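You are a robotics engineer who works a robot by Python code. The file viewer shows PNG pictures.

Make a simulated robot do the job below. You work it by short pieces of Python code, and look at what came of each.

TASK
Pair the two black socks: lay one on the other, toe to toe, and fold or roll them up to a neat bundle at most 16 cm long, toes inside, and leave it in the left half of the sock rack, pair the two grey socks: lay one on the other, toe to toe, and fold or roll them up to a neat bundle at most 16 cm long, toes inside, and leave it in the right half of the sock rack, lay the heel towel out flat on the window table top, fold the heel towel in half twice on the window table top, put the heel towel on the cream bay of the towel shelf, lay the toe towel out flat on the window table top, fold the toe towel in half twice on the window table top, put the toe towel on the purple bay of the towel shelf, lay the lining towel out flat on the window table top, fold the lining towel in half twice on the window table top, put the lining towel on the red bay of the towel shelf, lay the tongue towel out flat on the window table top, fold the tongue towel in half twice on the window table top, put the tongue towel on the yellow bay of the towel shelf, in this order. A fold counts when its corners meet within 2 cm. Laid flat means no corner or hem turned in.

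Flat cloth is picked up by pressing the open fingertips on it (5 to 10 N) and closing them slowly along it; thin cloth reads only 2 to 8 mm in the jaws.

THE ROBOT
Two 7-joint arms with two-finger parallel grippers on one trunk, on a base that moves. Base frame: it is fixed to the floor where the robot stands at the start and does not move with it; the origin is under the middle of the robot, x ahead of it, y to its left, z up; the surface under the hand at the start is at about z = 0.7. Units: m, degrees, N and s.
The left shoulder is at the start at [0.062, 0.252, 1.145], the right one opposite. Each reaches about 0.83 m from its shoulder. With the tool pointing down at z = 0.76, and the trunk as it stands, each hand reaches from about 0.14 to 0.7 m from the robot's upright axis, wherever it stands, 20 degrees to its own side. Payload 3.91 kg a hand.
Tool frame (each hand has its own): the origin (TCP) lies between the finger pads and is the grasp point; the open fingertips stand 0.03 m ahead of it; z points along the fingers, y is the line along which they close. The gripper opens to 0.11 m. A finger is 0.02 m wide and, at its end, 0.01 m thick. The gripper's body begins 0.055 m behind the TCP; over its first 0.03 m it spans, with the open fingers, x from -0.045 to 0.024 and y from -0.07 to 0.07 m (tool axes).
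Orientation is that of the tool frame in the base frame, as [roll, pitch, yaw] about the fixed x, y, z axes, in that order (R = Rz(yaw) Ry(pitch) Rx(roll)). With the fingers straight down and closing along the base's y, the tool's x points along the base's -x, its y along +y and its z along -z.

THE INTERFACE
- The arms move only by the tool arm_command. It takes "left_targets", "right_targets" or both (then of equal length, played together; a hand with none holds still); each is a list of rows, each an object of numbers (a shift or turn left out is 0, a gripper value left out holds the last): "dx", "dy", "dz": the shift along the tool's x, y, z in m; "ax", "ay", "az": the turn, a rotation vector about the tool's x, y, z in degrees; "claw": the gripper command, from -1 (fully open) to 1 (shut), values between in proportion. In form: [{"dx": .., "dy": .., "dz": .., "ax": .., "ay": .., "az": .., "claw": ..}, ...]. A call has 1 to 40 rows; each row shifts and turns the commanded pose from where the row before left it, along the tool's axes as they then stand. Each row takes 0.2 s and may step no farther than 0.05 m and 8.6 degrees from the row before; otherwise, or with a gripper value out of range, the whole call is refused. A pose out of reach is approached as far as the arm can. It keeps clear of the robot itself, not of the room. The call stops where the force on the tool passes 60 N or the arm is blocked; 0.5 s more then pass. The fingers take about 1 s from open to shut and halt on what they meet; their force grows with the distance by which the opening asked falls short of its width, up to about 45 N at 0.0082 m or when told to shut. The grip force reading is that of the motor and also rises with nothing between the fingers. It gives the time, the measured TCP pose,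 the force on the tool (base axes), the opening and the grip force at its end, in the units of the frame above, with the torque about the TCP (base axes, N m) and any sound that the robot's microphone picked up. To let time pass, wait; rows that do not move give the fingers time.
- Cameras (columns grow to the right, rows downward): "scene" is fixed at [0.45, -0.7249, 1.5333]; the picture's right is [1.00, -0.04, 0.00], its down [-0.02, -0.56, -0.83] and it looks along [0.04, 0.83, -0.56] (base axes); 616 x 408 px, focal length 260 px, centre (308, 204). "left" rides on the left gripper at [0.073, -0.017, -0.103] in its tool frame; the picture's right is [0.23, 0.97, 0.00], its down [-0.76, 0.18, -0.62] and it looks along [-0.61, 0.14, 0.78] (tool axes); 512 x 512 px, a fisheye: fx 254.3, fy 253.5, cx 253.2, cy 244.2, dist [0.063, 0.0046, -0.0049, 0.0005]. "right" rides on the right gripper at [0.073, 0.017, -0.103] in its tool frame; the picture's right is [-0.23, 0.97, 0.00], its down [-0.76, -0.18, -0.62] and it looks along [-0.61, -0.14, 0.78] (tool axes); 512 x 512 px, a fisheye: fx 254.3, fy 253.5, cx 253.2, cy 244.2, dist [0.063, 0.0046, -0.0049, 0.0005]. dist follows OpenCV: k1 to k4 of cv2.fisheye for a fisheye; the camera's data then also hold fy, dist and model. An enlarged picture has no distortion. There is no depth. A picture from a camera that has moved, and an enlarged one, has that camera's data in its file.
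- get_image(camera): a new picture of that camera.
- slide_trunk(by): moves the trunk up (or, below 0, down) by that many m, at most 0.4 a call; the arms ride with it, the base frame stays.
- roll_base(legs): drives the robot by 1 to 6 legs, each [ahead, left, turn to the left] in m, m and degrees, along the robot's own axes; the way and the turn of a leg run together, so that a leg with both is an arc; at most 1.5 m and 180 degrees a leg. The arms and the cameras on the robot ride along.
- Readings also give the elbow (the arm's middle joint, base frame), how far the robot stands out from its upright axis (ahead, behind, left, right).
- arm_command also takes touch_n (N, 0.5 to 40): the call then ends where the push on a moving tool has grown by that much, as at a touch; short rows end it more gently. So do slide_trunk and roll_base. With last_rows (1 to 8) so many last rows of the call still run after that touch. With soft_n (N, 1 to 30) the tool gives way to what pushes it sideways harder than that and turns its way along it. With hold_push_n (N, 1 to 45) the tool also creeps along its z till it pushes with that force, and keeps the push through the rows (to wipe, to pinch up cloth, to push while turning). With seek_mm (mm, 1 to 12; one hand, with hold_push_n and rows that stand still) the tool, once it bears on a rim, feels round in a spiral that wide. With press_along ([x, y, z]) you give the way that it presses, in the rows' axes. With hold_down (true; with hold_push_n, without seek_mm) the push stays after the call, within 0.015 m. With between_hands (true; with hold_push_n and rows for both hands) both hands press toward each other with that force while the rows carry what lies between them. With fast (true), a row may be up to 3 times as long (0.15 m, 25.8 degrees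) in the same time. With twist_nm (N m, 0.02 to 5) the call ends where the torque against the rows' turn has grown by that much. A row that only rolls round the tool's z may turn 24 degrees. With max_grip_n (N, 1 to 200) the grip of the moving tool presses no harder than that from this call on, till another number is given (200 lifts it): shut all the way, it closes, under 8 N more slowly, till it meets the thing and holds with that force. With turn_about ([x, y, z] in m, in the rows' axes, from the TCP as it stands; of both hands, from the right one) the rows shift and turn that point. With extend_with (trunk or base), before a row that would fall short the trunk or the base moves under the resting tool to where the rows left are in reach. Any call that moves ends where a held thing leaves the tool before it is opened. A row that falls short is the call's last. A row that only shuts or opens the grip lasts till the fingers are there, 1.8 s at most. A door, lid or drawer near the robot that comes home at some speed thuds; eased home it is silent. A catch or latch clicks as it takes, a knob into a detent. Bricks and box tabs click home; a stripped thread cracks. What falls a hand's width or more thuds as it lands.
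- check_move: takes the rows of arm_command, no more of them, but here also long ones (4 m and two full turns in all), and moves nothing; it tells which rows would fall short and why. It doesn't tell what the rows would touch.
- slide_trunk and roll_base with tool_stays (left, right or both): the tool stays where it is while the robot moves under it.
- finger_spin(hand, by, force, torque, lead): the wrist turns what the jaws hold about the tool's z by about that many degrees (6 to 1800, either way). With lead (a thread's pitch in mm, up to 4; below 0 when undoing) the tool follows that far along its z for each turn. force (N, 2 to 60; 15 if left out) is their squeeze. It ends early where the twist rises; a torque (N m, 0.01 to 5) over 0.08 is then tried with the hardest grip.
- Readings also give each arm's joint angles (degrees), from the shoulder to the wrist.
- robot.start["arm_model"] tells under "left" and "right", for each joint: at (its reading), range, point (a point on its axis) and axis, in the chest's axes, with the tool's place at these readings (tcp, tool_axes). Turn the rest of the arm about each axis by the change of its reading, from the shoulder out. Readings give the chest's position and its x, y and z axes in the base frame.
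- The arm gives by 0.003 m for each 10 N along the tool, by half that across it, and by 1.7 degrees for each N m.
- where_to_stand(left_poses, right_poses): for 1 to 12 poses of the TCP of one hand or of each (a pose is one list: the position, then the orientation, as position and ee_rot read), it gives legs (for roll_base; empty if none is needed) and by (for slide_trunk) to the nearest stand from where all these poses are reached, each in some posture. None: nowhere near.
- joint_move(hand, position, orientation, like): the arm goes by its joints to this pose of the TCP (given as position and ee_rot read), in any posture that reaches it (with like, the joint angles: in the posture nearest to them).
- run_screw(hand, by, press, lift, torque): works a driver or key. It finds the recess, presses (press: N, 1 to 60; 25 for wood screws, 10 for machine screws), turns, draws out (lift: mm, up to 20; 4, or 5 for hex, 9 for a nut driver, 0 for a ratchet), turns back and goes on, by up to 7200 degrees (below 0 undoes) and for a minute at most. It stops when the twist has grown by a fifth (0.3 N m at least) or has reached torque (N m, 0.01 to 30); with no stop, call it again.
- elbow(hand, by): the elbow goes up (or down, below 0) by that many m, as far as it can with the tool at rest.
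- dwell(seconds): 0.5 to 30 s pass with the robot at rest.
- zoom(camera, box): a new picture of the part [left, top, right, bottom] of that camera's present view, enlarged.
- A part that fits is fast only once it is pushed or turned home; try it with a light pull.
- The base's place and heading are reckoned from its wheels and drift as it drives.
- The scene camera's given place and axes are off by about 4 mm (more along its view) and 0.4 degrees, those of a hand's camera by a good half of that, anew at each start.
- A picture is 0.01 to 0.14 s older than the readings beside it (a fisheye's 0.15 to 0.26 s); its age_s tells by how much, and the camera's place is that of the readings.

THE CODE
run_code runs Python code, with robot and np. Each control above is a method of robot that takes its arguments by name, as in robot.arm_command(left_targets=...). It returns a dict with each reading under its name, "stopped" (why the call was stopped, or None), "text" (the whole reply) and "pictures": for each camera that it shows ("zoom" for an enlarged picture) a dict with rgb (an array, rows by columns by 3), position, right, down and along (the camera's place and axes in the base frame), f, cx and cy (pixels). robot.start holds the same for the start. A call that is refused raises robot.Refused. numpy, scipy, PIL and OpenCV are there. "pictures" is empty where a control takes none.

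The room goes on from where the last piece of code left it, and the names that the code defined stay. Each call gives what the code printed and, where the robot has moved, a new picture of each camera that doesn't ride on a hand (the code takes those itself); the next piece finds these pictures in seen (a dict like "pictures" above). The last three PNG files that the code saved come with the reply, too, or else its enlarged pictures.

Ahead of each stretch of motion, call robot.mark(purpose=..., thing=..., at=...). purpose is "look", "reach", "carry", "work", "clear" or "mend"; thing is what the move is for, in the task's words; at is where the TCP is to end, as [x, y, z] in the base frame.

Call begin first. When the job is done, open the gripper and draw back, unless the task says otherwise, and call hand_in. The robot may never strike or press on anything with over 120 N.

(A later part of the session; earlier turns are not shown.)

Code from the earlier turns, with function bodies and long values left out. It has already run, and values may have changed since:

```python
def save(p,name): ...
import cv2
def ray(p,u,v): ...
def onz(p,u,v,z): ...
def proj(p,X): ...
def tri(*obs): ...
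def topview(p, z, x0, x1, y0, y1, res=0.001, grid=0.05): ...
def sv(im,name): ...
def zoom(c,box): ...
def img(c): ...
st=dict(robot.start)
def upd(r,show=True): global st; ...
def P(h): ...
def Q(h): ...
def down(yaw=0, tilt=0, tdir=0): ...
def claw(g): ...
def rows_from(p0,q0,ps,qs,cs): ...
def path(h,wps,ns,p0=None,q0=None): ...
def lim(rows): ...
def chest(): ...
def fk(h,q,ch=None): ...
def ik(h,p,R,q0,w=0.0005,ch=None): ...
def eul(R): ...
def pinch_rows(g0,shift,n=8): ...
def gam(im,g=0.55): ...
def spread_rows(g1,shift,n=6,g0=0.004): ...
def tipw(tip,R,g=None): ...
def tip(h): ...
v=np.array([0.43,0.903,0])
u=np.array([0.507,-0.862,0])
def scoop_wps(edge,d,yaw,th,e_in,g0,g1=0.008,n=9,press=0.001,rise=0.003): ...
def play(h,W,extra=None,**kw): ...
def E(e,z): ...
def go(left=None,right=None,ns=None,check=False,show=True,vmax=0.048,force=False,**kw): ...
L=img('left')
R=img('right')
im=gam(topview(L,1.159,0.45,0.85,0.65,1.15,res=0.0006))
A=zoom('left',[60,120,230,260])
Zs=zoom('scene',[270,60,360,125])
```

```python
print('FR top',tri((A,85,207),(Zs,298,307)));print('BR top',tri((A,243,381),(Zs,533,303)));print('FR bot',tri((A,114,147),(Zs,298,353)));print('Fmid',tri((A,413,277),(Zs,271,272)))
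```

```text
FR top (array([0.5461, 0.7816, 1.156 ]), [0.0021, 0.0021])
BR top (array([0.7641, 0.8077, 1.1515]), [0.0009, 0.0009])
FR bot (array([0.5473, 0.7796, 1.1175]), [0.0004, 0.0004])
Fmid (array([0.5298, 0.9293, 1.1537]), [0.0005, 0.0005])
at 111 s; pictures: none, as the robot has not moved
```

```python
robot.mark(purpose='carry',thing='black socks bundle',at=[0.62,1.014,1.163])
Rp=down(6.7,24,6.7)
r=go(left=[tipw([0.54,1.003,1.228],down(6.7,28,6.7)),tipw([0.626,1.014,1.205],Rp),tipw([0.632,1.015,1.138],Rp)],ns=[4,4,5])
L=img('left');sv(gam(L['rgb']),'b.png');Zs=zoom('scene',[290,70,360,125]);sv(gam(Zs['rgb'],0.7),'a.png')
```

```text
t 114.2 stopped: None
  left [0.6207, 1.0125, 1.1665] [180.0, 24.4, -173.3] F [0.9, 0.4, 0.8] gap 0.0236 gf 2.9 q [130.4, 26.4, -79.5, 47.6, -100.5, 88.5, -159.6] el [0.2589, 1.0515, 1.2291]
  right [0.3608, 0.3464, 0.8403] [-179.9, 0.3, 167.0] F [0.3, 0.8, -0.8] gap 0.0451 gf 0.0 q [111.9, 72.7, -108.3, 125.6, 75.5, -72.8, 75.2] el [0.1946, 0.099, 1.1287]
at 114 s; pictures: scene, b.png, a.png
```

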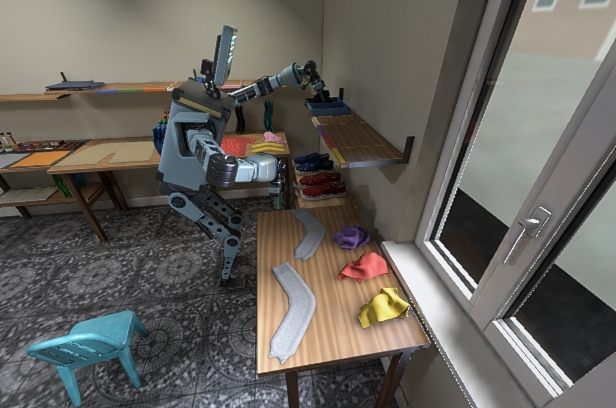

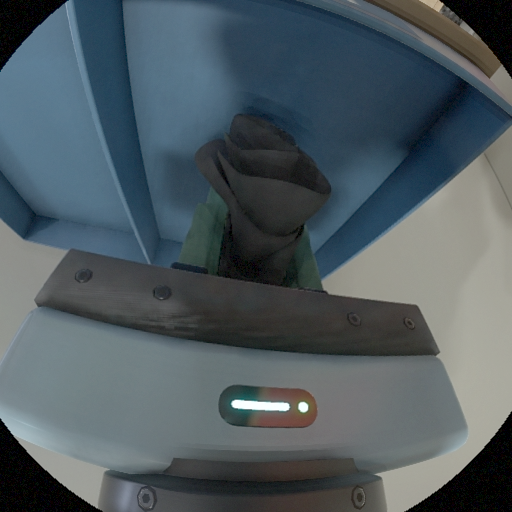

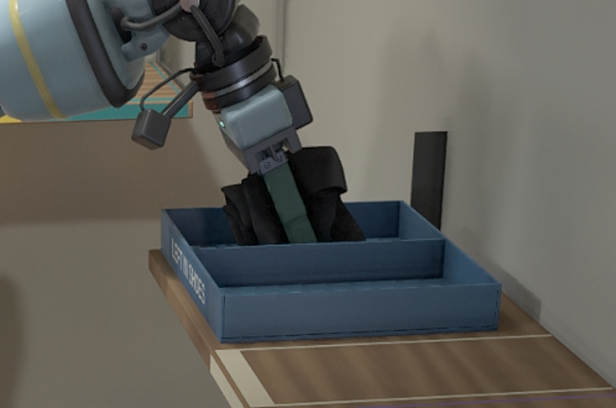

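```python
t1=np.array([0.632,1.014,1.131])
r=go(left=[tipw(t1,Rp),tipw(t1,Rp,0.04),tipw(t1,Rp,0.058),tipw(t1,Rp,0.078),tipw(t1,Rp,0.1),tipw(t1,Rp)],ns=[1,1,1,1,1,1],show=False)
robot.mark(purpose='clear',thing='black socks bundle',at=[0.56,1.005,1.26])
r=go(left=[tipw(t1+[-0.025,-0.003,0.06],Rp),tipw([0.575,1.005,1.24],down(6.7,24,6.7))],ns=[4,3])
L=img('left');sv(gam(L['rgb']),'b.png');Zs=zoom('scene',[290,70,360,125]);sv(gam(Zs['rgb'],0.6),'a.png');A=zoom('left',[140,90,380,300]);sv(gam(A['rgb'],0.5),'c.png')
```

```text
t 118.5 stopped: None
  left [0.5622, 1.0029, 1.2679] [179.8, 23.7, -173.4] F [0.0, -0.2, 0.8] gap 0.0998 gf 0.0 q [140.1, 28.7, -77.3, 53.2, -97.5, 100.5, -156.3] el [0.2342, 1.0616, 1.2776]
  right [0.3606, 0.3463, 0.8402] [-179.9, 0.3, 167.0] F [-0.3, 0.0, -0.4] gap 0.0451 gf 0.0 q [111.9, 72.7, -108.3, 125.6, 75.5, -72.8, 75.2] el [0.1946, 0.099, 1.1287]
at 119 s; pictures: scene, b.png, a.png, c.png
```

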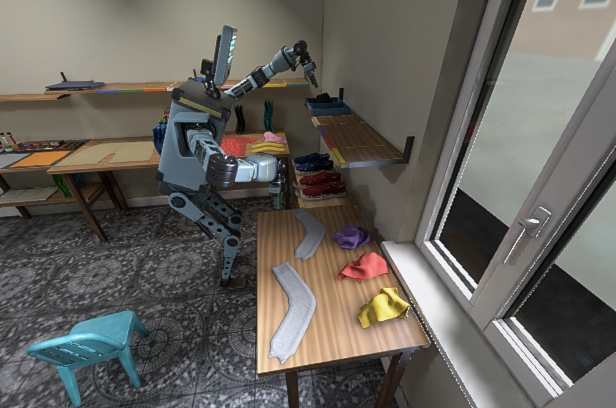

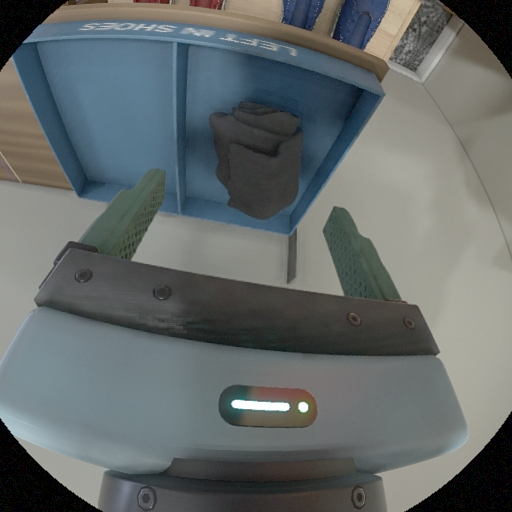

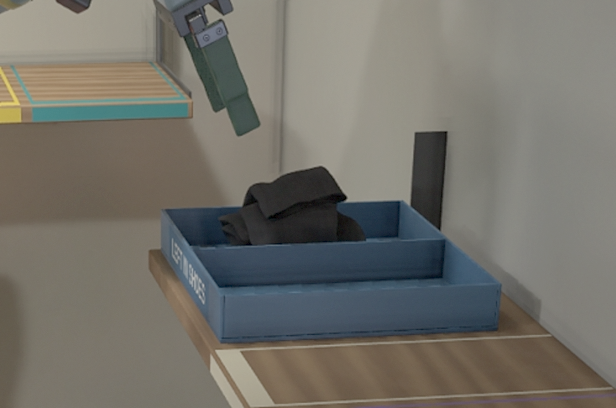

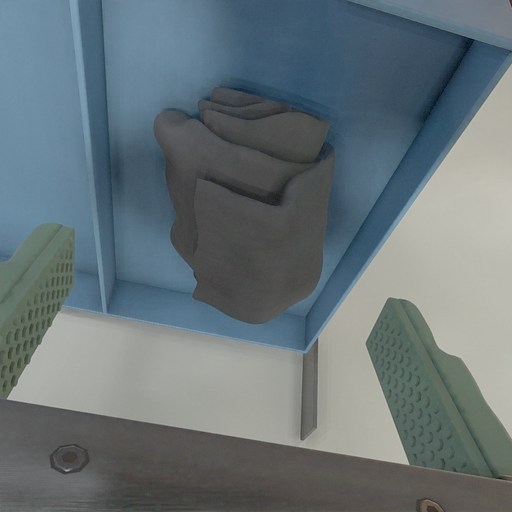

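```python
sv(gam(zoom('scene',[0,190,280,408])['rgb'],0.7),'a.png');sv(gam(zoom('scene',[255,340,460,408])['rgb'],0.5),'b.png');sv(gam(zoom('right',[0,60,130,260])['rgb'],0.7),'c.png')
```

```text
at 119 s; pictures: a.png, b.png, c.png
```

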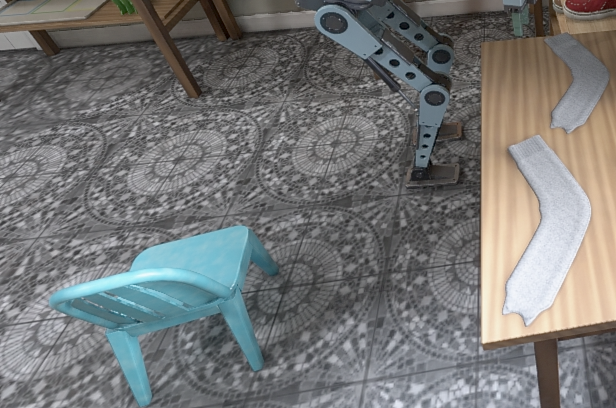

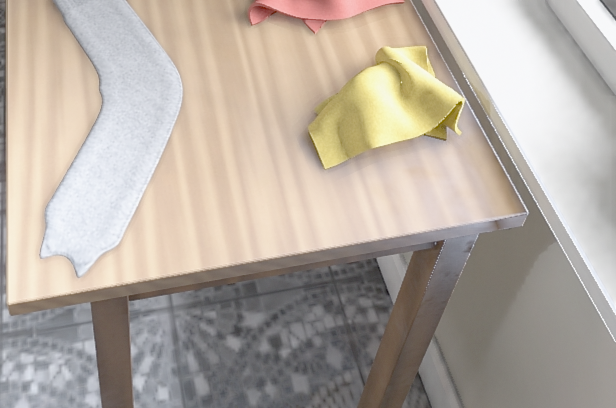

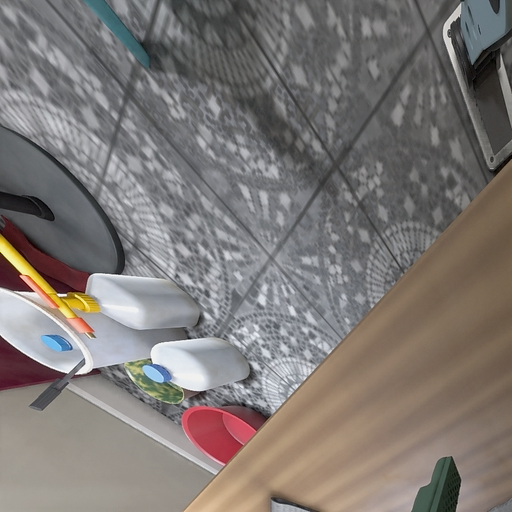

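```python
robot.mark(purpose='reach',thing='grey sock',at=[0.46,0.42,0.73])
r=upd(robot.roll_base(legs=[[-0.015,-0.575,0]]));print(st['robot x, y, heading'],st['chest position'])
L=img('left');R=img('right');sv(gam(R['rgb']),'c.png')
ZS=zoom('scene',[255,195,345,372])
sv(np.hstack([gam(topview(p,0.703,0.28,0.62,-0.38,0.12,res=0.0007),0.8) for p in(R,ZS)]),'a.png')
sv(np.hstack([gam(topview(p,0.703,0.28,0.62,0.0,0.5,res=0.0007),0.8) for p in(L,ZS)]),'b.png')
```

```text
t 124.0 stopped: None
  left [0.6113, 0.4516, 1.2683] [179.8, 23.8, -172.8] F [0.2, 0.2, 0.4] gap 0.0998 gf 0.1 q [140.1, 28.6, -77.3, 53.0, -97.5, 100.5, -156.4] el [0.2836, 0.5048, 1.2768]
  right [0.4137, -0.2088, 0.8407] [179.9, 0.3, 167.5] F [0.5, 0.5, -0.6] gap 0.0451 gf 0.0 q [111.9, 72.7, -108.3, 125.6, 75.5, -72.8, 75.2] el [0.2538, -0.4557, 1.1284]
[-0.0026, 0.0773, 7.1] [0.0396, 0.0835, 1.1561]
at 124 s; pictures: scene, c.png, a.png, b.png
```

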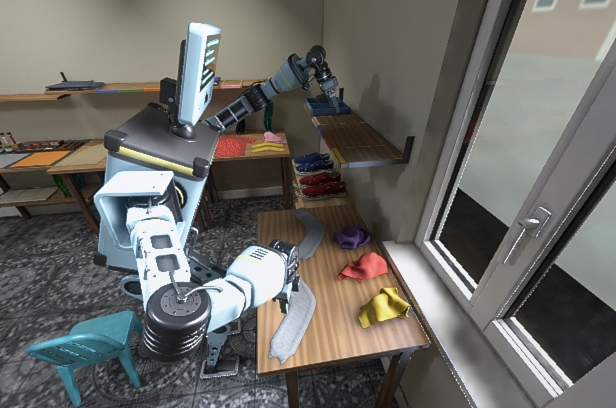

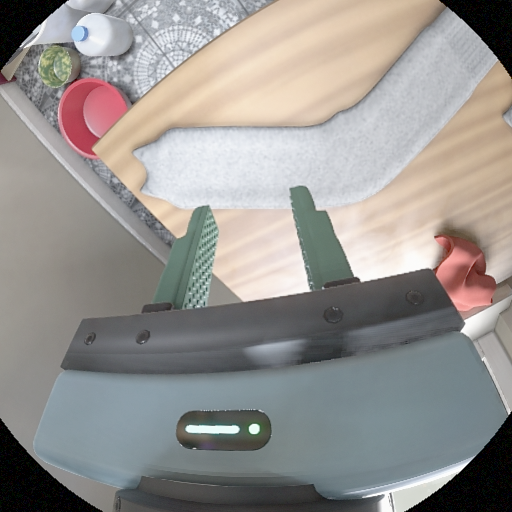

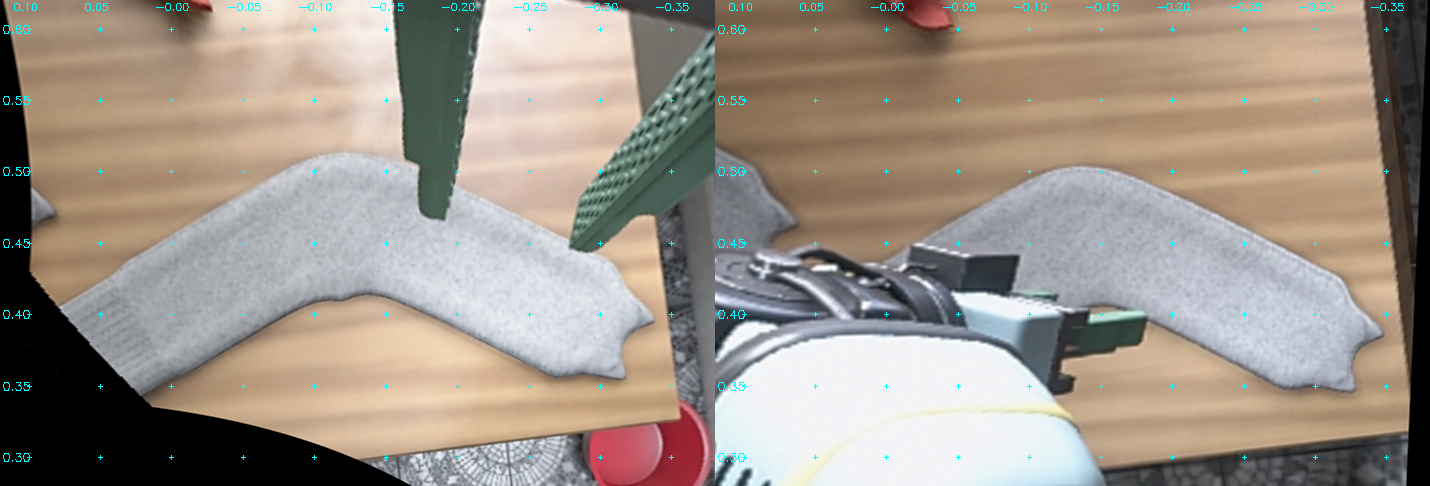

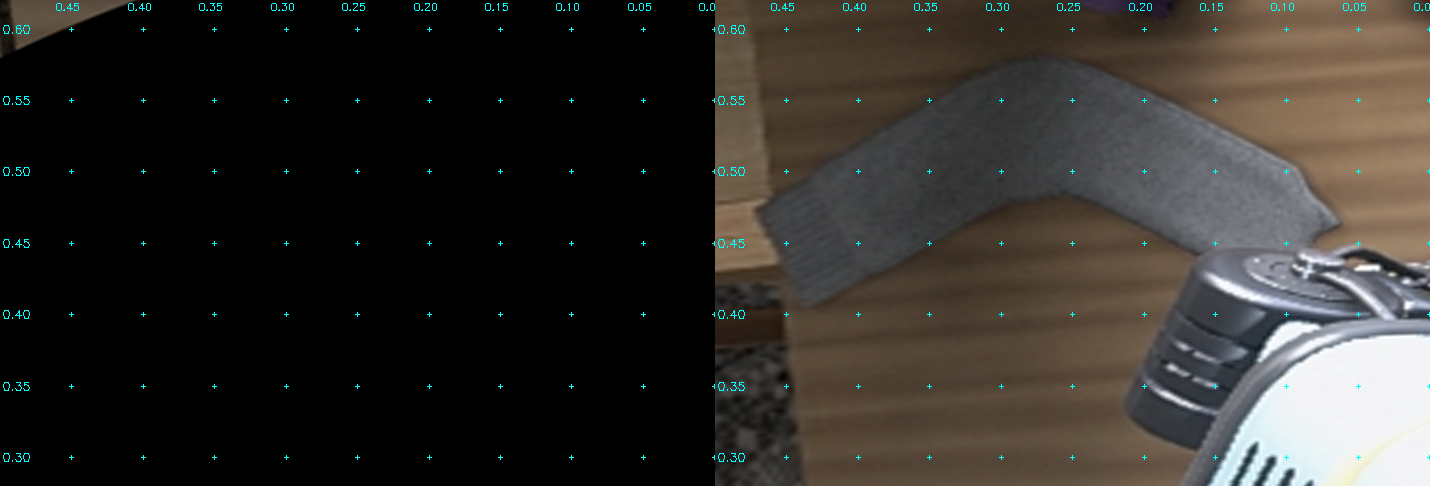

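```python
WL=[([0.46,0.44,1.20],down(12,20,7),0.04),([0.42,0.432,0.98],down(24,6,7)),([0.467,0.426,0.79],down(30)),([0.47,0.426,0.765],down(30))]
WR=[([0.43,-0.12,0.84],down(-15),0.045),([0.46,0.03,0.825],down(-20)),([0.477,0.128,0.785],down(-25)),([0.477,0.131,0.765],down(-25))]
r=go(left=WL,right=WR,ns=[5,6,6,2])
L=img('left');R=img('right')
sv(np.hstack([gam(topview(L,0.703,0.38,0.6,0.3,0.52,res=0.0004),0.8),gam(topview(R,0.703,0.38,0.6,0.0,0.22,res=0.0004),0.8)]),'a.png')
```

```text
t 128.3 stopped: None
  left [0.4704, 0.4242, 0.7645] [-179.9, -0.3, -150.2] F [1.1, -0.1, 0.8] gap 0.0395 gf 0.0 q [96.5, 46.6, -95.5, 90.3, -103.7, 70.8, -110.9] el [0.2289, 0.5874, 1.0607]
  right [0.4762, 0.1306, 0.7652] [180.0, 0.0, 155.1] F [-0.7, -0.5, -0.6] gap 0.0451 gf 0.1 q [100.0, 10.5, -102.3, 81.9, 76.2, -73.3, 107.4] el [0.4078, -0.1533, 1.0488]
at 128 s; pictures: scene, a.png
```

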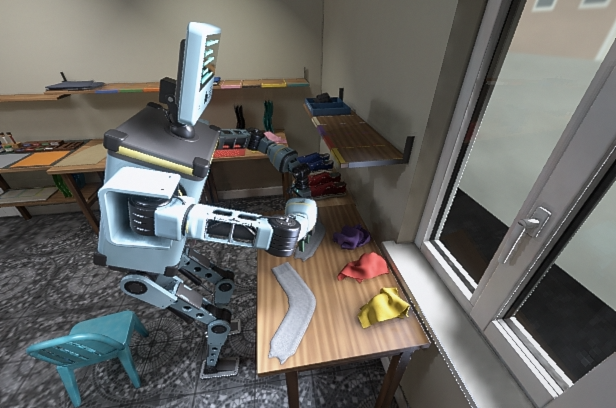

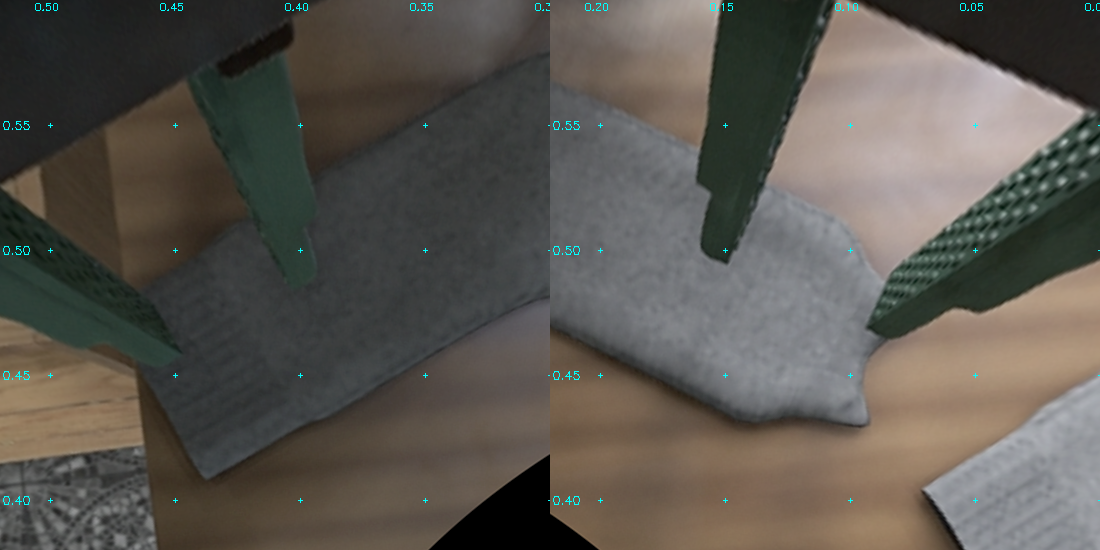

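```python
robot.mark(purpose='work',thing='grey sock',at=[0.461,0.426,0.732])
r=go(left=[([0.461,0.426,0.737],down(30))],right=[([0.474,0.130,0.737],down(-25))],ns=[3],show=False)
pre=[dict(dz=0.003),{},{}]
r=upd(robot.arm_command(left_targets=pre+pinch_rows(0.04,-0.017,n=7),right_targets=pre+pinch_rows(0.045,0.019,n=7),hold_push_n=7))
A=zoom('left',[170,110,380,280]);B=zoom('right',[130,110,340,280]);sv(np.hstack([gam(A['rgb']),gam(B['rgb'])]),'a.png')
```

```text
t 131.6 stopped: None
  left [0.469, 0.412, 0.7327] [179.9, 0.5, -149.6] F [-1.6, 1.3, 6.0] gap 0.0031 gf 45.0 q [93.6, 43.6, -96.3, 87.5, -106.7, 68.2, -108.9] el [0.2381, 0.5746, 1.0418]
  right [0.4815, 0.1462, 0.732] [-179.9, 0.2, 155.1] F [-1.4, -1.7, 7.5] gap 0.0031 gf 45.5 q [97.1, 5.9, -103.6, 73.2, 75.6, -70.4, 104.5] el [0.402, -0.1308, 1.0302]
at 132 s; pictures: scene, a.png
```

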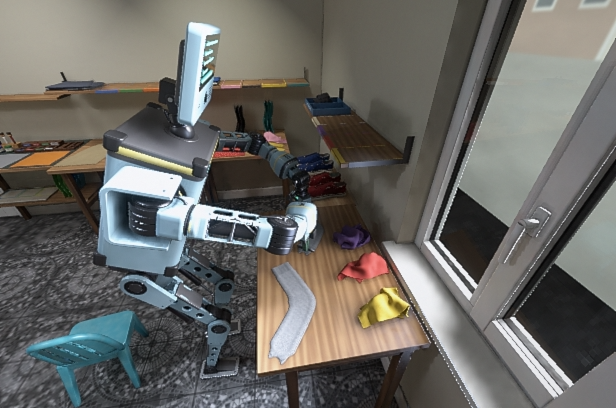

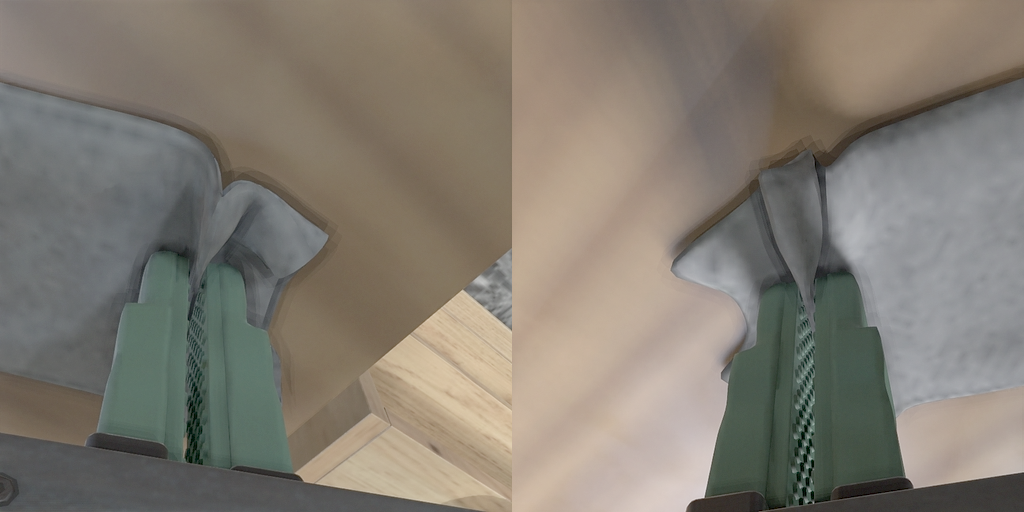

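```python
gl=tip('left');gr=tip('right');off=np.array([-0.076,-0.408,0])
robot.mark(purpose='carry',thing='grey sock',at=list(map(float,P('right')+off)))
W=[np.array([-0.012,-0.02,0.09]),np.array([-0.03,-0.2,0.14]),off+[0.045,0,0.13],off+[0.042,0,0.085],off+[0.014,0,0.045],off+[0,0,0.016]]
TL=[0,5,13,15,15,15]
r=go(left=[tipw(gl+w,down(30,t,120)) for w,t in zip(W,TL)],right=[tipw(gr+w,down(-25)) for w in W],ns=[4,6,7,3,3,3])
L=img('left');R=img('right');sv(np.hstack([gam(L['rgb'],0.8),gam(R['rgb'],0.8)]),'a.png')
A=zoom('left',[170,110,380,280]);B=zoom('right',[130,110,340,280]);sv(np.hstack([gam(A['rgb'],0.9),gam(B['rgb'],0.9)]),'b.png')
```

```text
Traceback (most recent call last):
  File "code73", line 6, in <module>
    r=go(left=[tipw(gl+w,down(30,t,120)) for w,t in zip(W,TL)],right=[tipw(gr+w,down(-25)) for w in W],ns=[4,6,7,3,3,3])
  File "code55", line 18, in go
    if 'every row is in reach' not in t and not force: raise RuntimeError(t)
                                                       ^^^^^^^^^^^^^^^^^^^^^
RuntimeError: left hand would fall short: row 17, 18, 19, 20 (row 17: the arm would meet the robot's body; short by 0.004 m and 0.0 degrees; no clear posture reaches the last pose from here; it does with the base 0.1 m ahead and 0.0 to the left; it does with the tool turned by [-4.0, -14.0, -3.0] degrees about the base axes; with extend_with the robot looks for a place from which the rows are in reach)
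at 132 s; pictures: scene
```

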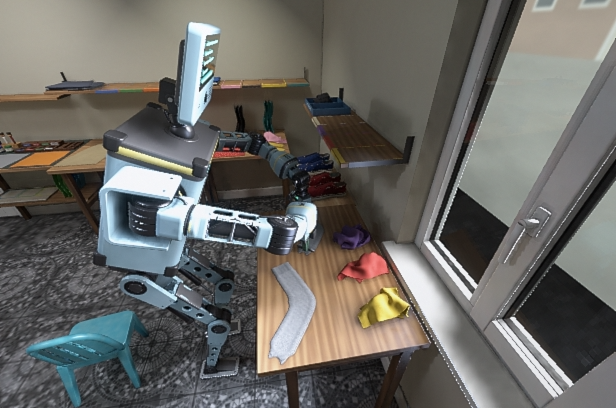

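```python
TL=[0,0,3,6,10,13]
r=go(left=[tipw(gl+w,down(30,t,120)) for w,t in zip(W,TL)],right=[tipw(gr+w,down(-25)) for w in W],ns=[4,6,7,3,3,3])
L=img('left');R=img('right');sv(np.hstack([gam(L['rgb'],0.8),gam(R['rgb'],0.8)]),'a.png')
A=zoom('left',[170,110,380,280]);B=zoom('right',[130,110,340,280]);sv(np.hstack([gam(A['rgb'],0.9),gam(B['rgb'],0.9)]),'b.png')
```

```text
t 137.4 stopped: None
  left [0.3955, -0.0004, 0.7467] [167.2, 0.0, -150.1] F [-0.2, 0.0, -0.2] gap 0.0031 gf 45.0 q [92.6, -17.9, -102.9, 61.0, -103.6, 87.2, -74.3] el [0.3199, 0.2421, 1.0163]
  right [0.4062, -0.2612, 0.7436] [179.9, -0.2, 155.0] F [0.2, -0.3, 0.4] gap 0.003 gf 45.3 q [97.2, 74.0, -109.2, 115.1, 67.4, -59.5, 80.6] el [0.24, -0.4615, 1.0994]
at 137 s; pictures: scene, a.png, b.png
```

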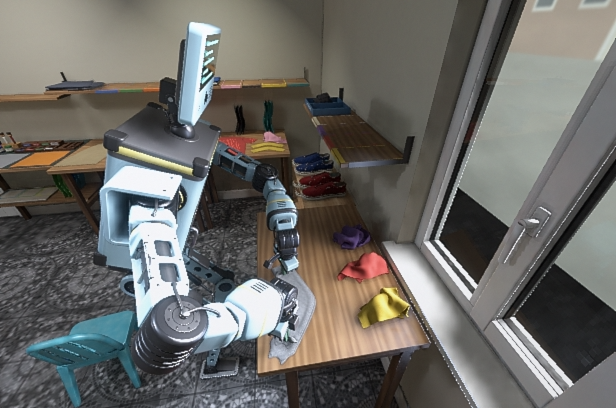

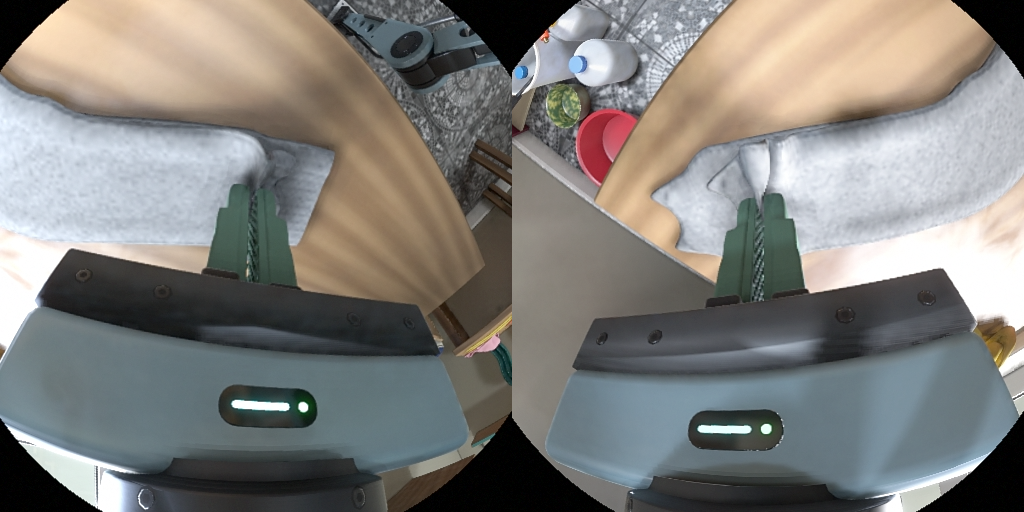

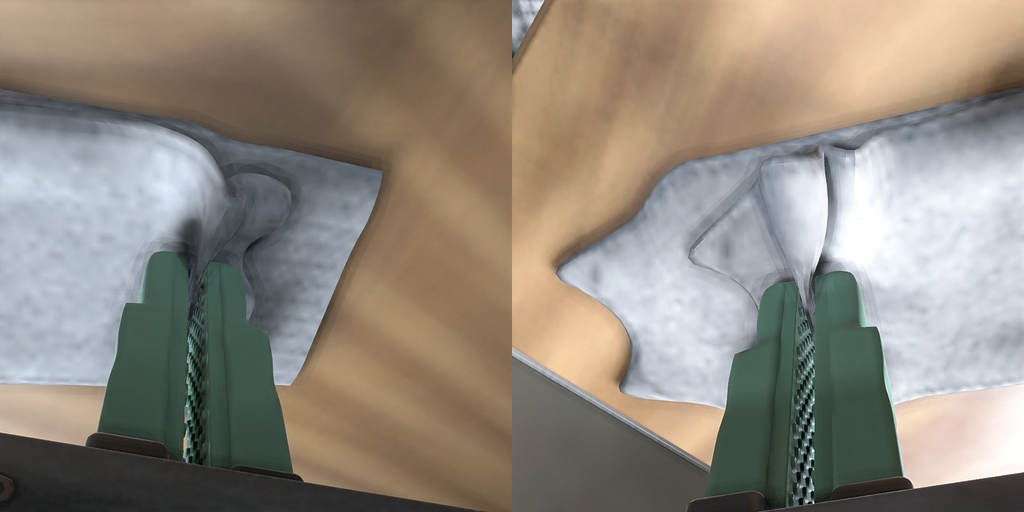

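```python
tl=tip('left');tr=tip('right')
robot.mark(purpose='work',thing='grey socks',at=[0.398,-0.28,0.735])
r=go(left=[tipw(tl+0.011*u+[0,0,-0.010],down(30,2,120))],right=[tipw(tr+[0,0,-0.006],down(-25))],ns=[3],show=False)
r=upd(robot.arm_command(left_targets=[dict(dz=0.002),{}]+spread_rows(0.044,0.029),right_targets=[dict(dz=0.002),{}]+spread_rows(0.047,-0.020),hold_push_n=2.5))
A=zoom('left',[170,110,380,280]);B=zoom('right',[130,110,340,280]);sv(np.hstack([gam(A['rgb'],0.9),gam(B['rgb'],0.9)]),'b.png')
```

```text
t 140.7 stopped: None
  left [0.3833, 0.0189, 0.7355] [178.3, -0.4, -150.1] F [0.8, -0.6, 1.6] gap 0.0442 gf 1.0 q [92.4, -7.0, -103.5, 78.7, -110.4, 77.5, -66.7] el [0.3275, 0.3077, 1.0131]
  right [0.3978, -0.2776, 0.733] [179.8, -0.1, 155.0] F [-0.1, 0.4, 2.5] gap 0.0476 gf 0.0 q [95.5, 76.2, -109.4, 114.5, 66.7, -57.1, 78.4] el [0.2259, -0.4664, 1.0976]
at 141 s; pictures: scene, b.png
```

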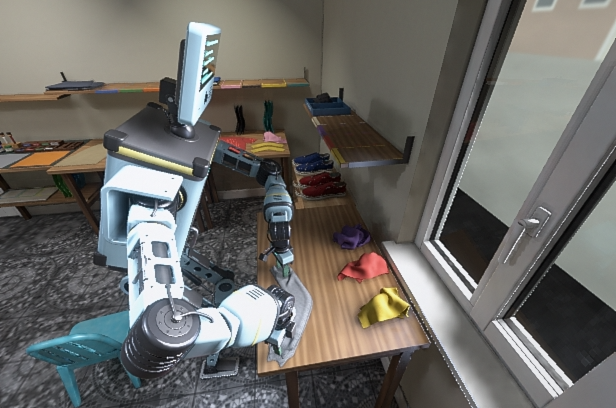

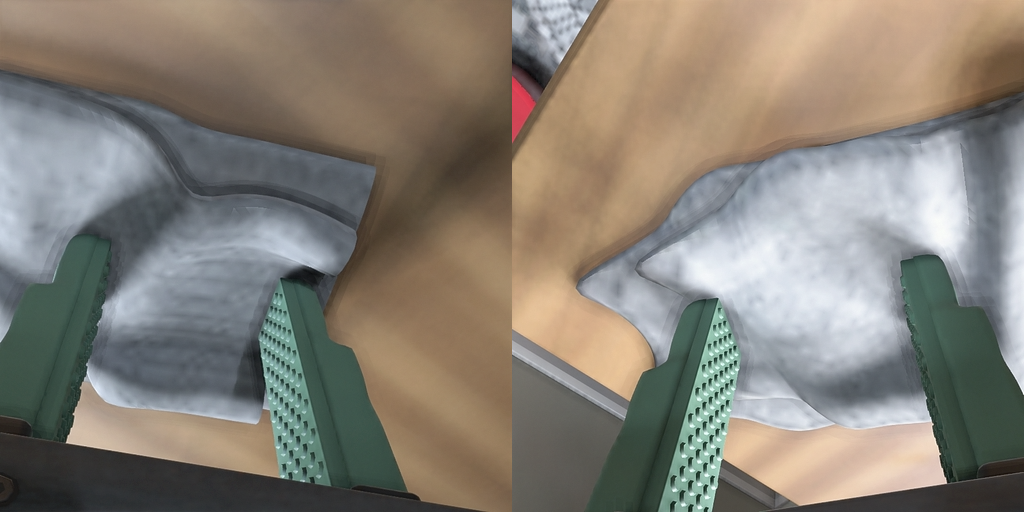

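```python
robot.mark(purpose='reach',thing='grey socks',at=[0.404,-0.263,0.735])
tl=tip('left');tr=tip('right')
r=go(left=[tipw(tl+[0,0.003,0.03],down(30)),tipw([0.39,0.17,0.80],down(25))],right=[tipw(tr+[0,0,0.018],down(-25)),tipw(tr+0.016*v+[0,0,0.022],down(-25))],ns=[2,5])
L=img('left');R=img('right')
sv(np.hstack([topview(L,0.705,0.28,0.56,-0.2,0.12,res=0.0005),topview(R,0.705,0.28,0.56,-0.36,-0.04,res=0.0005)]),'a.png')
```

```text
t 142.6 stopped: None
  left [0.3916, 0.1688, 0.8309] [179.6, 0.3, -154.9] F [0.3, -0.3, -0.3] gap 0.0442 gf 0.1 q [103.7, 20.5, -98.8, 108.9, -105.4, 82.1, -71.8] el [0.3257, 0.463, 1.0747]
  right [0.4049, -0.2642, 0.7566] [-179.9, 0.1, 155.1] F [-0.8, -0.7, -0.1] gap 0.0476 gf 0.1 q [97.1, 75.6, -107.1, 116.8, 67.8, -61.7, 80.1] el [0.2297, -0.464, 1.1027]
at 143 s; pictures: scene, a.png
```

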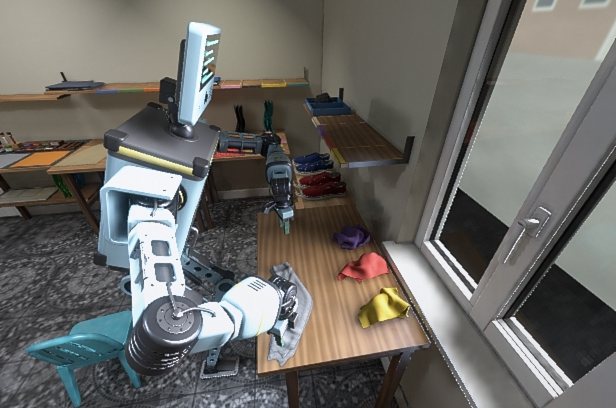

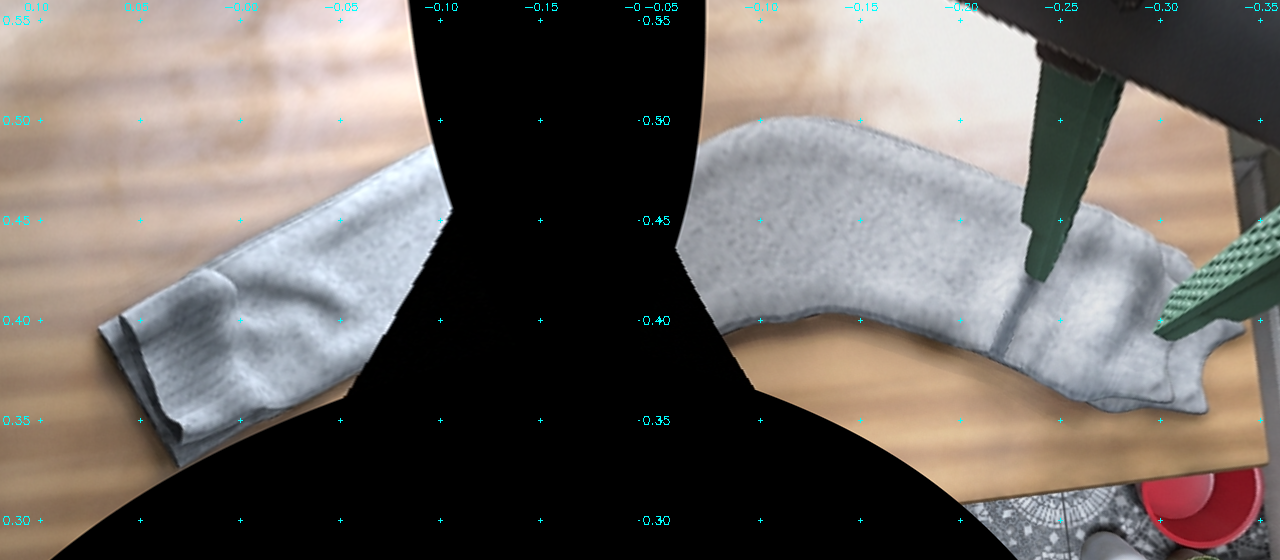

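```python
robot.mark(purpose='work',thing='grey socks',at=[0.392,-0.015,0.75])
r=go(right=[([0.406,-0.264,0.739],down(-23))],ns=[2],show=False)
r=upd(robot.arm_command(right_targets=[dict(dz=0.003),{},{}]+pinch_rows(0.047,0.018,n=7),hold_push_n=8))
B=zoom('right',[130,110,340,280]);sv(B['rgb'],'b.png')
```

```text
t 150.5 stopped: None
  left [0.3916, 0.1685, 0.8308] [179.4, 0.4, -154.8] F [-0.6, 0.0, -0.2] gap 0.0442 gf 0.1 q [103.7, 20.3, -98.8, 108.7, -105.3, 82.2, -71.7] el [0.3263, 0.463, 1.0721]
  right [0.4133, -0.2477, 0.7331] [-179.7, 0.2, 156.5] F [-1.6, -2.4, 7.9] gap 0.0079 gf 4.6 q [94.4, 70.9, -106.9, 113.4, 66.0, -60.0, 81.1] el [0.2503, -0.4518, 1.0884]
at 151 s; pictures: scene, b.png
```

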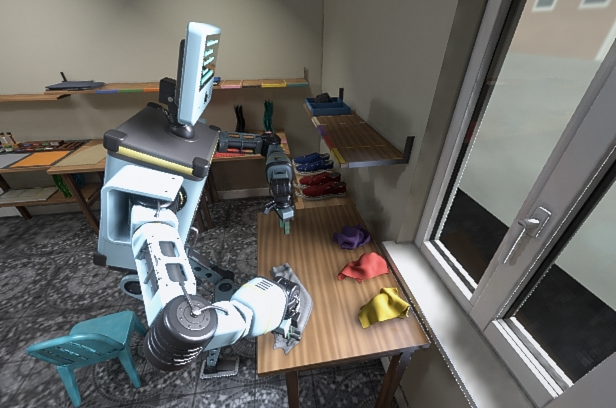

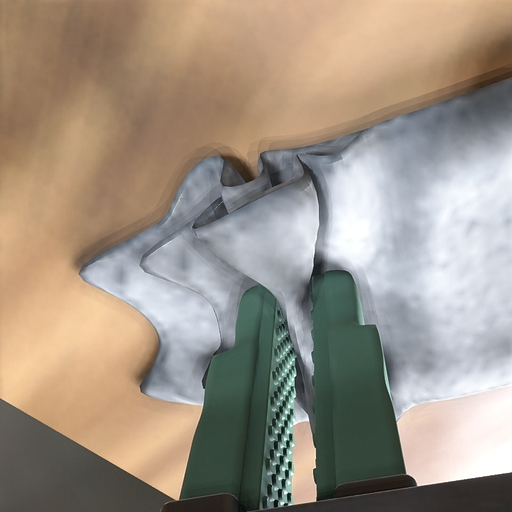

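```python
WR=[tipw([0.413,-0.222,0.752],down(-20,3,-100)),tipw([0.411,-0.15,0.787],down(-3,10,-90)),tipw([0.406,-0.075,0.768],down(17,18,-72)),tipw([0.40,-0.032,0.726],down(27,24,-63))]
WL=[([0.395,0.19,0.835],down(22)),([0.40,0.24,0.84],down(15)),([0.40,0.28,0.84],down(10)),([0.40,0.29,0.84],down(10))]
r=go(left=WL,right=WR,ns=[3,4,4,3])
R=img('right');L=img('left');sv(np.hstack([L['rgb'],R['rgb']]),'b.png');Z=zoom('scene',[262,255,332,325]);sv(Z['rgb'],'a.png')
```

```text
t 153.8 stopped: None
  left [0.4009, 0.2908, 0.8386] [-179.5, -0.1, -170.3] F [-0.4, 0.7, 0.8] gap 0.0442 gf 0.0 q [106.1, 40.5, -99.4, 114.7, -103.3, 78.5, -101.6] el [0.2656, 0.5604, 1.0953]
  right [0.3935, -0.0207, 0.7534] [-156.0, -0.3, -152.4] F [-0.5, 0.5, 0.4] gap 0.0056 gf 44.8 q [99.2, 23.9, -112.5, 112.4, 57.8, -93.6, 76.9] el [0.4016, -0.2336, 1.0456]
at 155 s; pictures: scene, b.png, a.png
```

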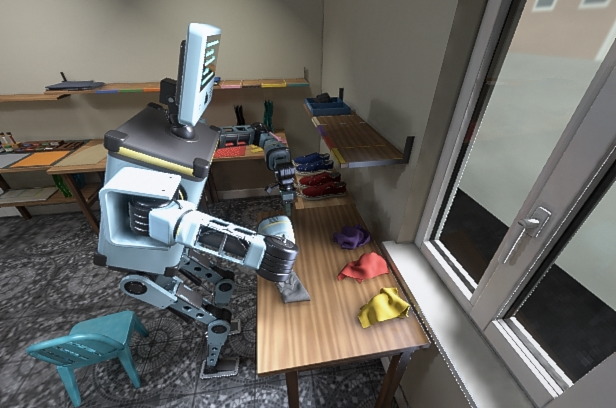

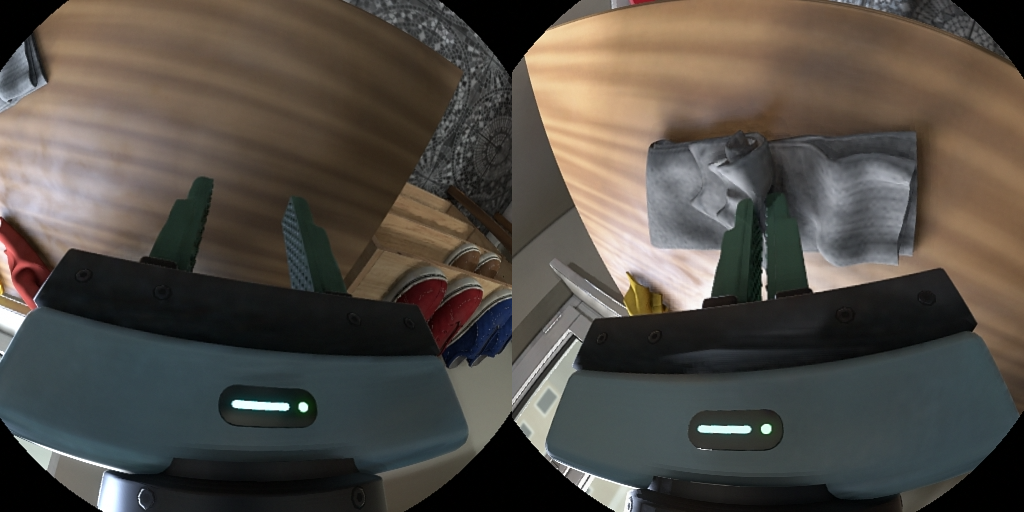

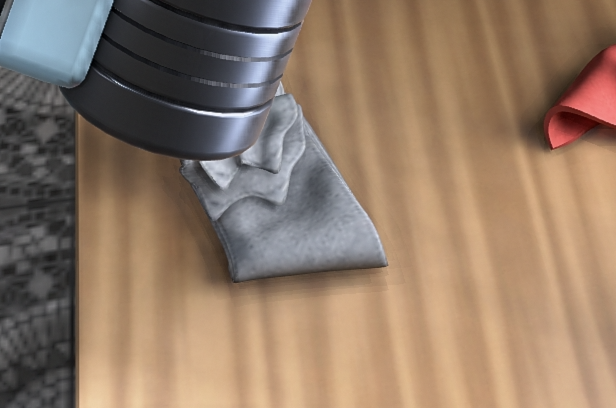

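```python
t1=tip('right');Rr=Q('right')
r=go(right=[tipw(t1+[0,0,-0.006],Rr),tipw(t1-0.003*u+[0,0,-0.005],Rr,0.02),tipw(t1-0.016*u+[0,0,0.028],Rr),tipw([0.378,0.025,0.755],down(28,0,-62),0.04)],ns=[1,3,3,3])
R=img('right');sv(R['rgb'],'b.png');sv(topview(R,0.708,0.28,0.56,-0.17,0.12,res=0.0004),'a.png')
```

```text
t 162.0 stopped: None
  left [0.4009, 0.2906, 0.8385] [-179.5, -0.1, -170.3] F [0.5, -0.4, 0.5] gap 0.0442 gf 0.1 q [106.0, 40.5, -99.5, 114.7, -103.3, 78.5, -101.6] el [0.2656, 0.5604, 1.0953]
  right [0.3762, 0.0241, 0.785] [179.7, 0.2, -152.3] F [-0.9, 0.1, -0.2] gap 0.0403 gf 0.1 q [98.2, 31.5, -102.8, 117.4, 65.9, -77.9, 69.9] el [0.3896, -0.2781, 1.0515]
at 162 s; pictures: scene, b.png, a.png
```

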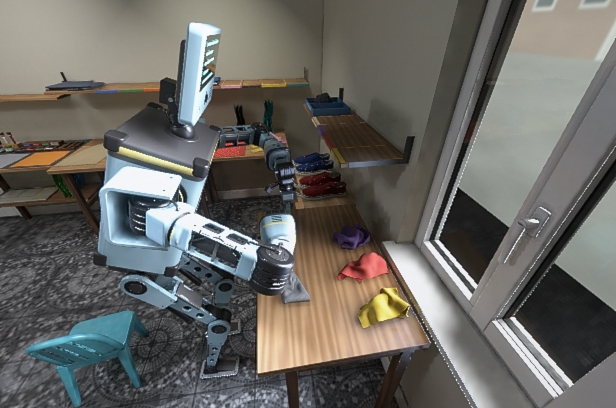

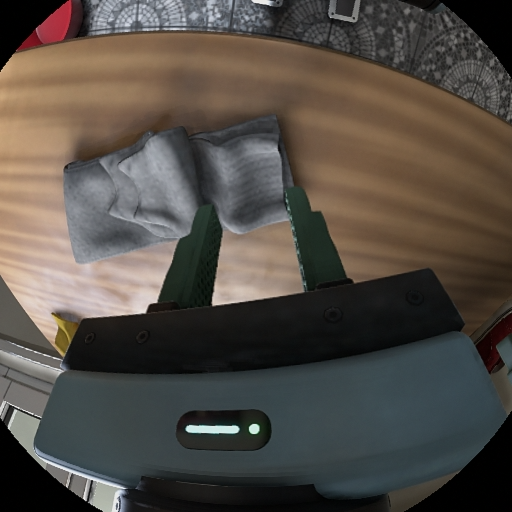

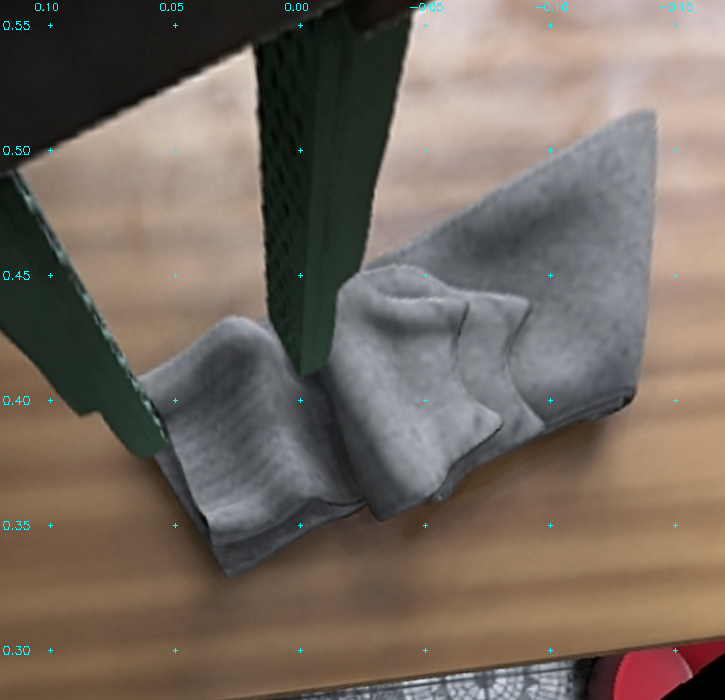

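```python
robot.mark(purpose='work',thing='grey socks',at=[0.435,-0.10,0.77])
r=go(right=[([0.3835,0.0135,0.755],down(29)),([0.3835,0.0135,0.739],down(29))],ns=[2,2],show=False)
r=upd(robot.arm_command(right_targets=[dict(dz=0.003),{},{}]+pinch_rows(0.04,-0.014,n=7),hold_push_n=8))
B=zoom('right',[130,90,360,280]);sv(gam(B['rgb'],0.8),'b.png')
```

```text
t 165.9 stopped: None
  left [0.3985, 0.2914, 0.8395] [-179.5, -0.1, -170.3] F [0.6, -0.5, 0.4] gap 0.0442 gf 0.1 q [106.0, 40.5, -99.5, 114.7, -103.4, 78.4, -101.6] el [0.2656, 0.5604, 1.0953]
  right [0.3911, 0.0011, 0.7322] [-179.8, 0.2, -150.7] F [-1.0, 0.0, 6.2] gap 0.0029 gf 45.1 q [93.7, 33.6, -105.1, 111.6, 61.3, -72.8, 63.1] el [0.3784, -0.2893, 1.0283]
at 166 s; pictures: scene, b.png
```

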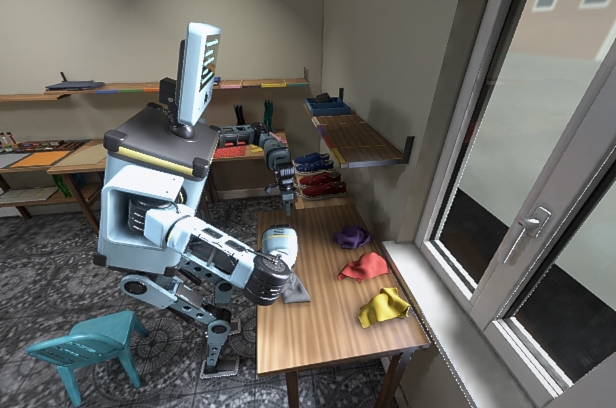

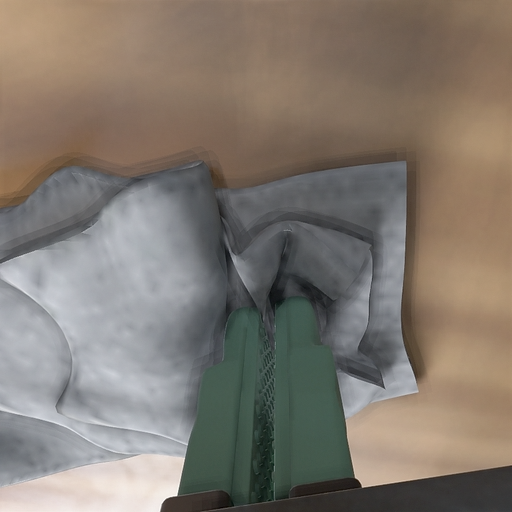

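```python
robot.mark(purpose='mend',thing='grey socks',at=[0.39,0.003,0.733])
t1=tip('right');Rr=down(29,4,-61)
r=go(right=[tipw(t1+[0,0,0.012],down(29)),tipw(t1-0.011*u+[0,0,0.016],Rr,0.043),tipw(t1-0.013*u+[0,0,0.016],Rr)],ns=[2,1,2])
B=zoom('right',[130,90,360,280]);sv(gam(B['rgb'],0.8),'b.png');R=img('right');sv(topview(R,0.705,0.28,0.5,-0.1,0.12,res=0.0004),'a.png')
```

```text
t 167.1 stopped: None
  left [0.399, 0.2911, 0.8396] [-179.5, -0.1, -170.3] F [0.3, 0.1, -0.4] gap 0.0442 gf 0.0 q [106.0, 40.5, -99.5, 114.7, -103.4, 78.5, -101.6] el [0.2656, 0.5604, 1.0953]
  right [0.3853, 0.014, 0.7459] [-176.0, -0.3, -151.0] F [0.5, -0.4, -0.1] gap 0.0432 gf 0.0 q [94.8, 29.9, -105.0, 112.6, 61.0, -78.5, 67.7] el [0.385, -0.2661, 1.0305]
at 167 s; pictures: scene, b.png, a.png
```

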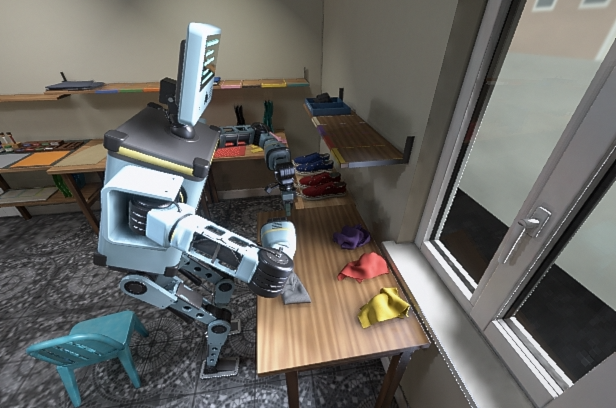

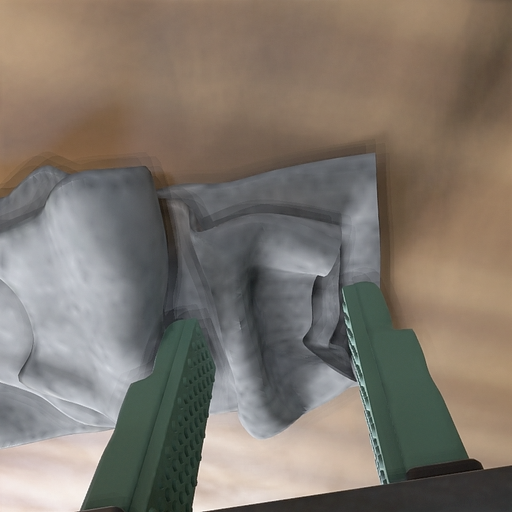

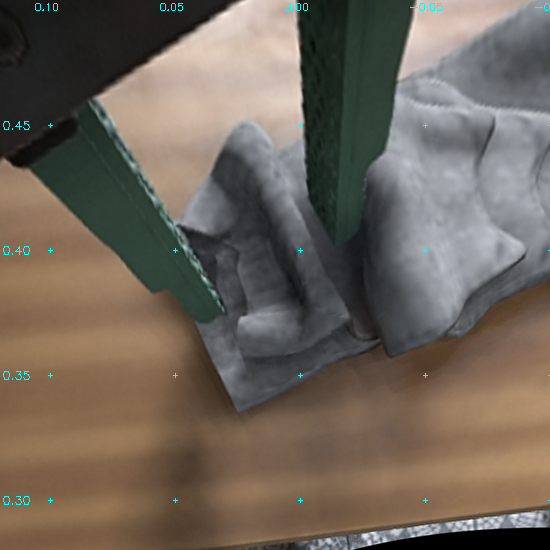

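```python
t1=tip('right');Rr=down(29,2.5,-61)
r=go(right=[tipw(t1+0.001*u+[0,0,-0.009],Rr)],ns=[2],show=False)
r=upd(robot.arm_command(right_targets=[dict(dz=0.003),{},{},{}]+pinch_rows(0.043,-0.008,n=9),hold_push_n=10))
B=zoom('right',[130,90,360,280]);sv(gam(B['rgb'],0.8),'b.png')
```

```text
t 175.6 stopped: None
  left [0.3985, 0.2915, 0.8396] [-179.5, -0.1, -170.3] F [-0.3, -0.4, 0.9] gap 0.0442 gf 0.0 q [106.0, 40.5, -99.5, 114.7, -103.4, 78.5, -101.6] el [0.2656, 0.5604, 1.0953]
  right [0.3895, 0.0091, 0.7334] [-177.9, 0.5, -151.2] F [-1.1, 1.4, 9.6] gap 0.0078 gf 15.1 q [93.0, 31.8, -104.7, 111.5, 59.7, -75.3, 65.4] el [0.3791, -0.2783, 1.0258]
at 176 s; pictures: scene, b.png
```

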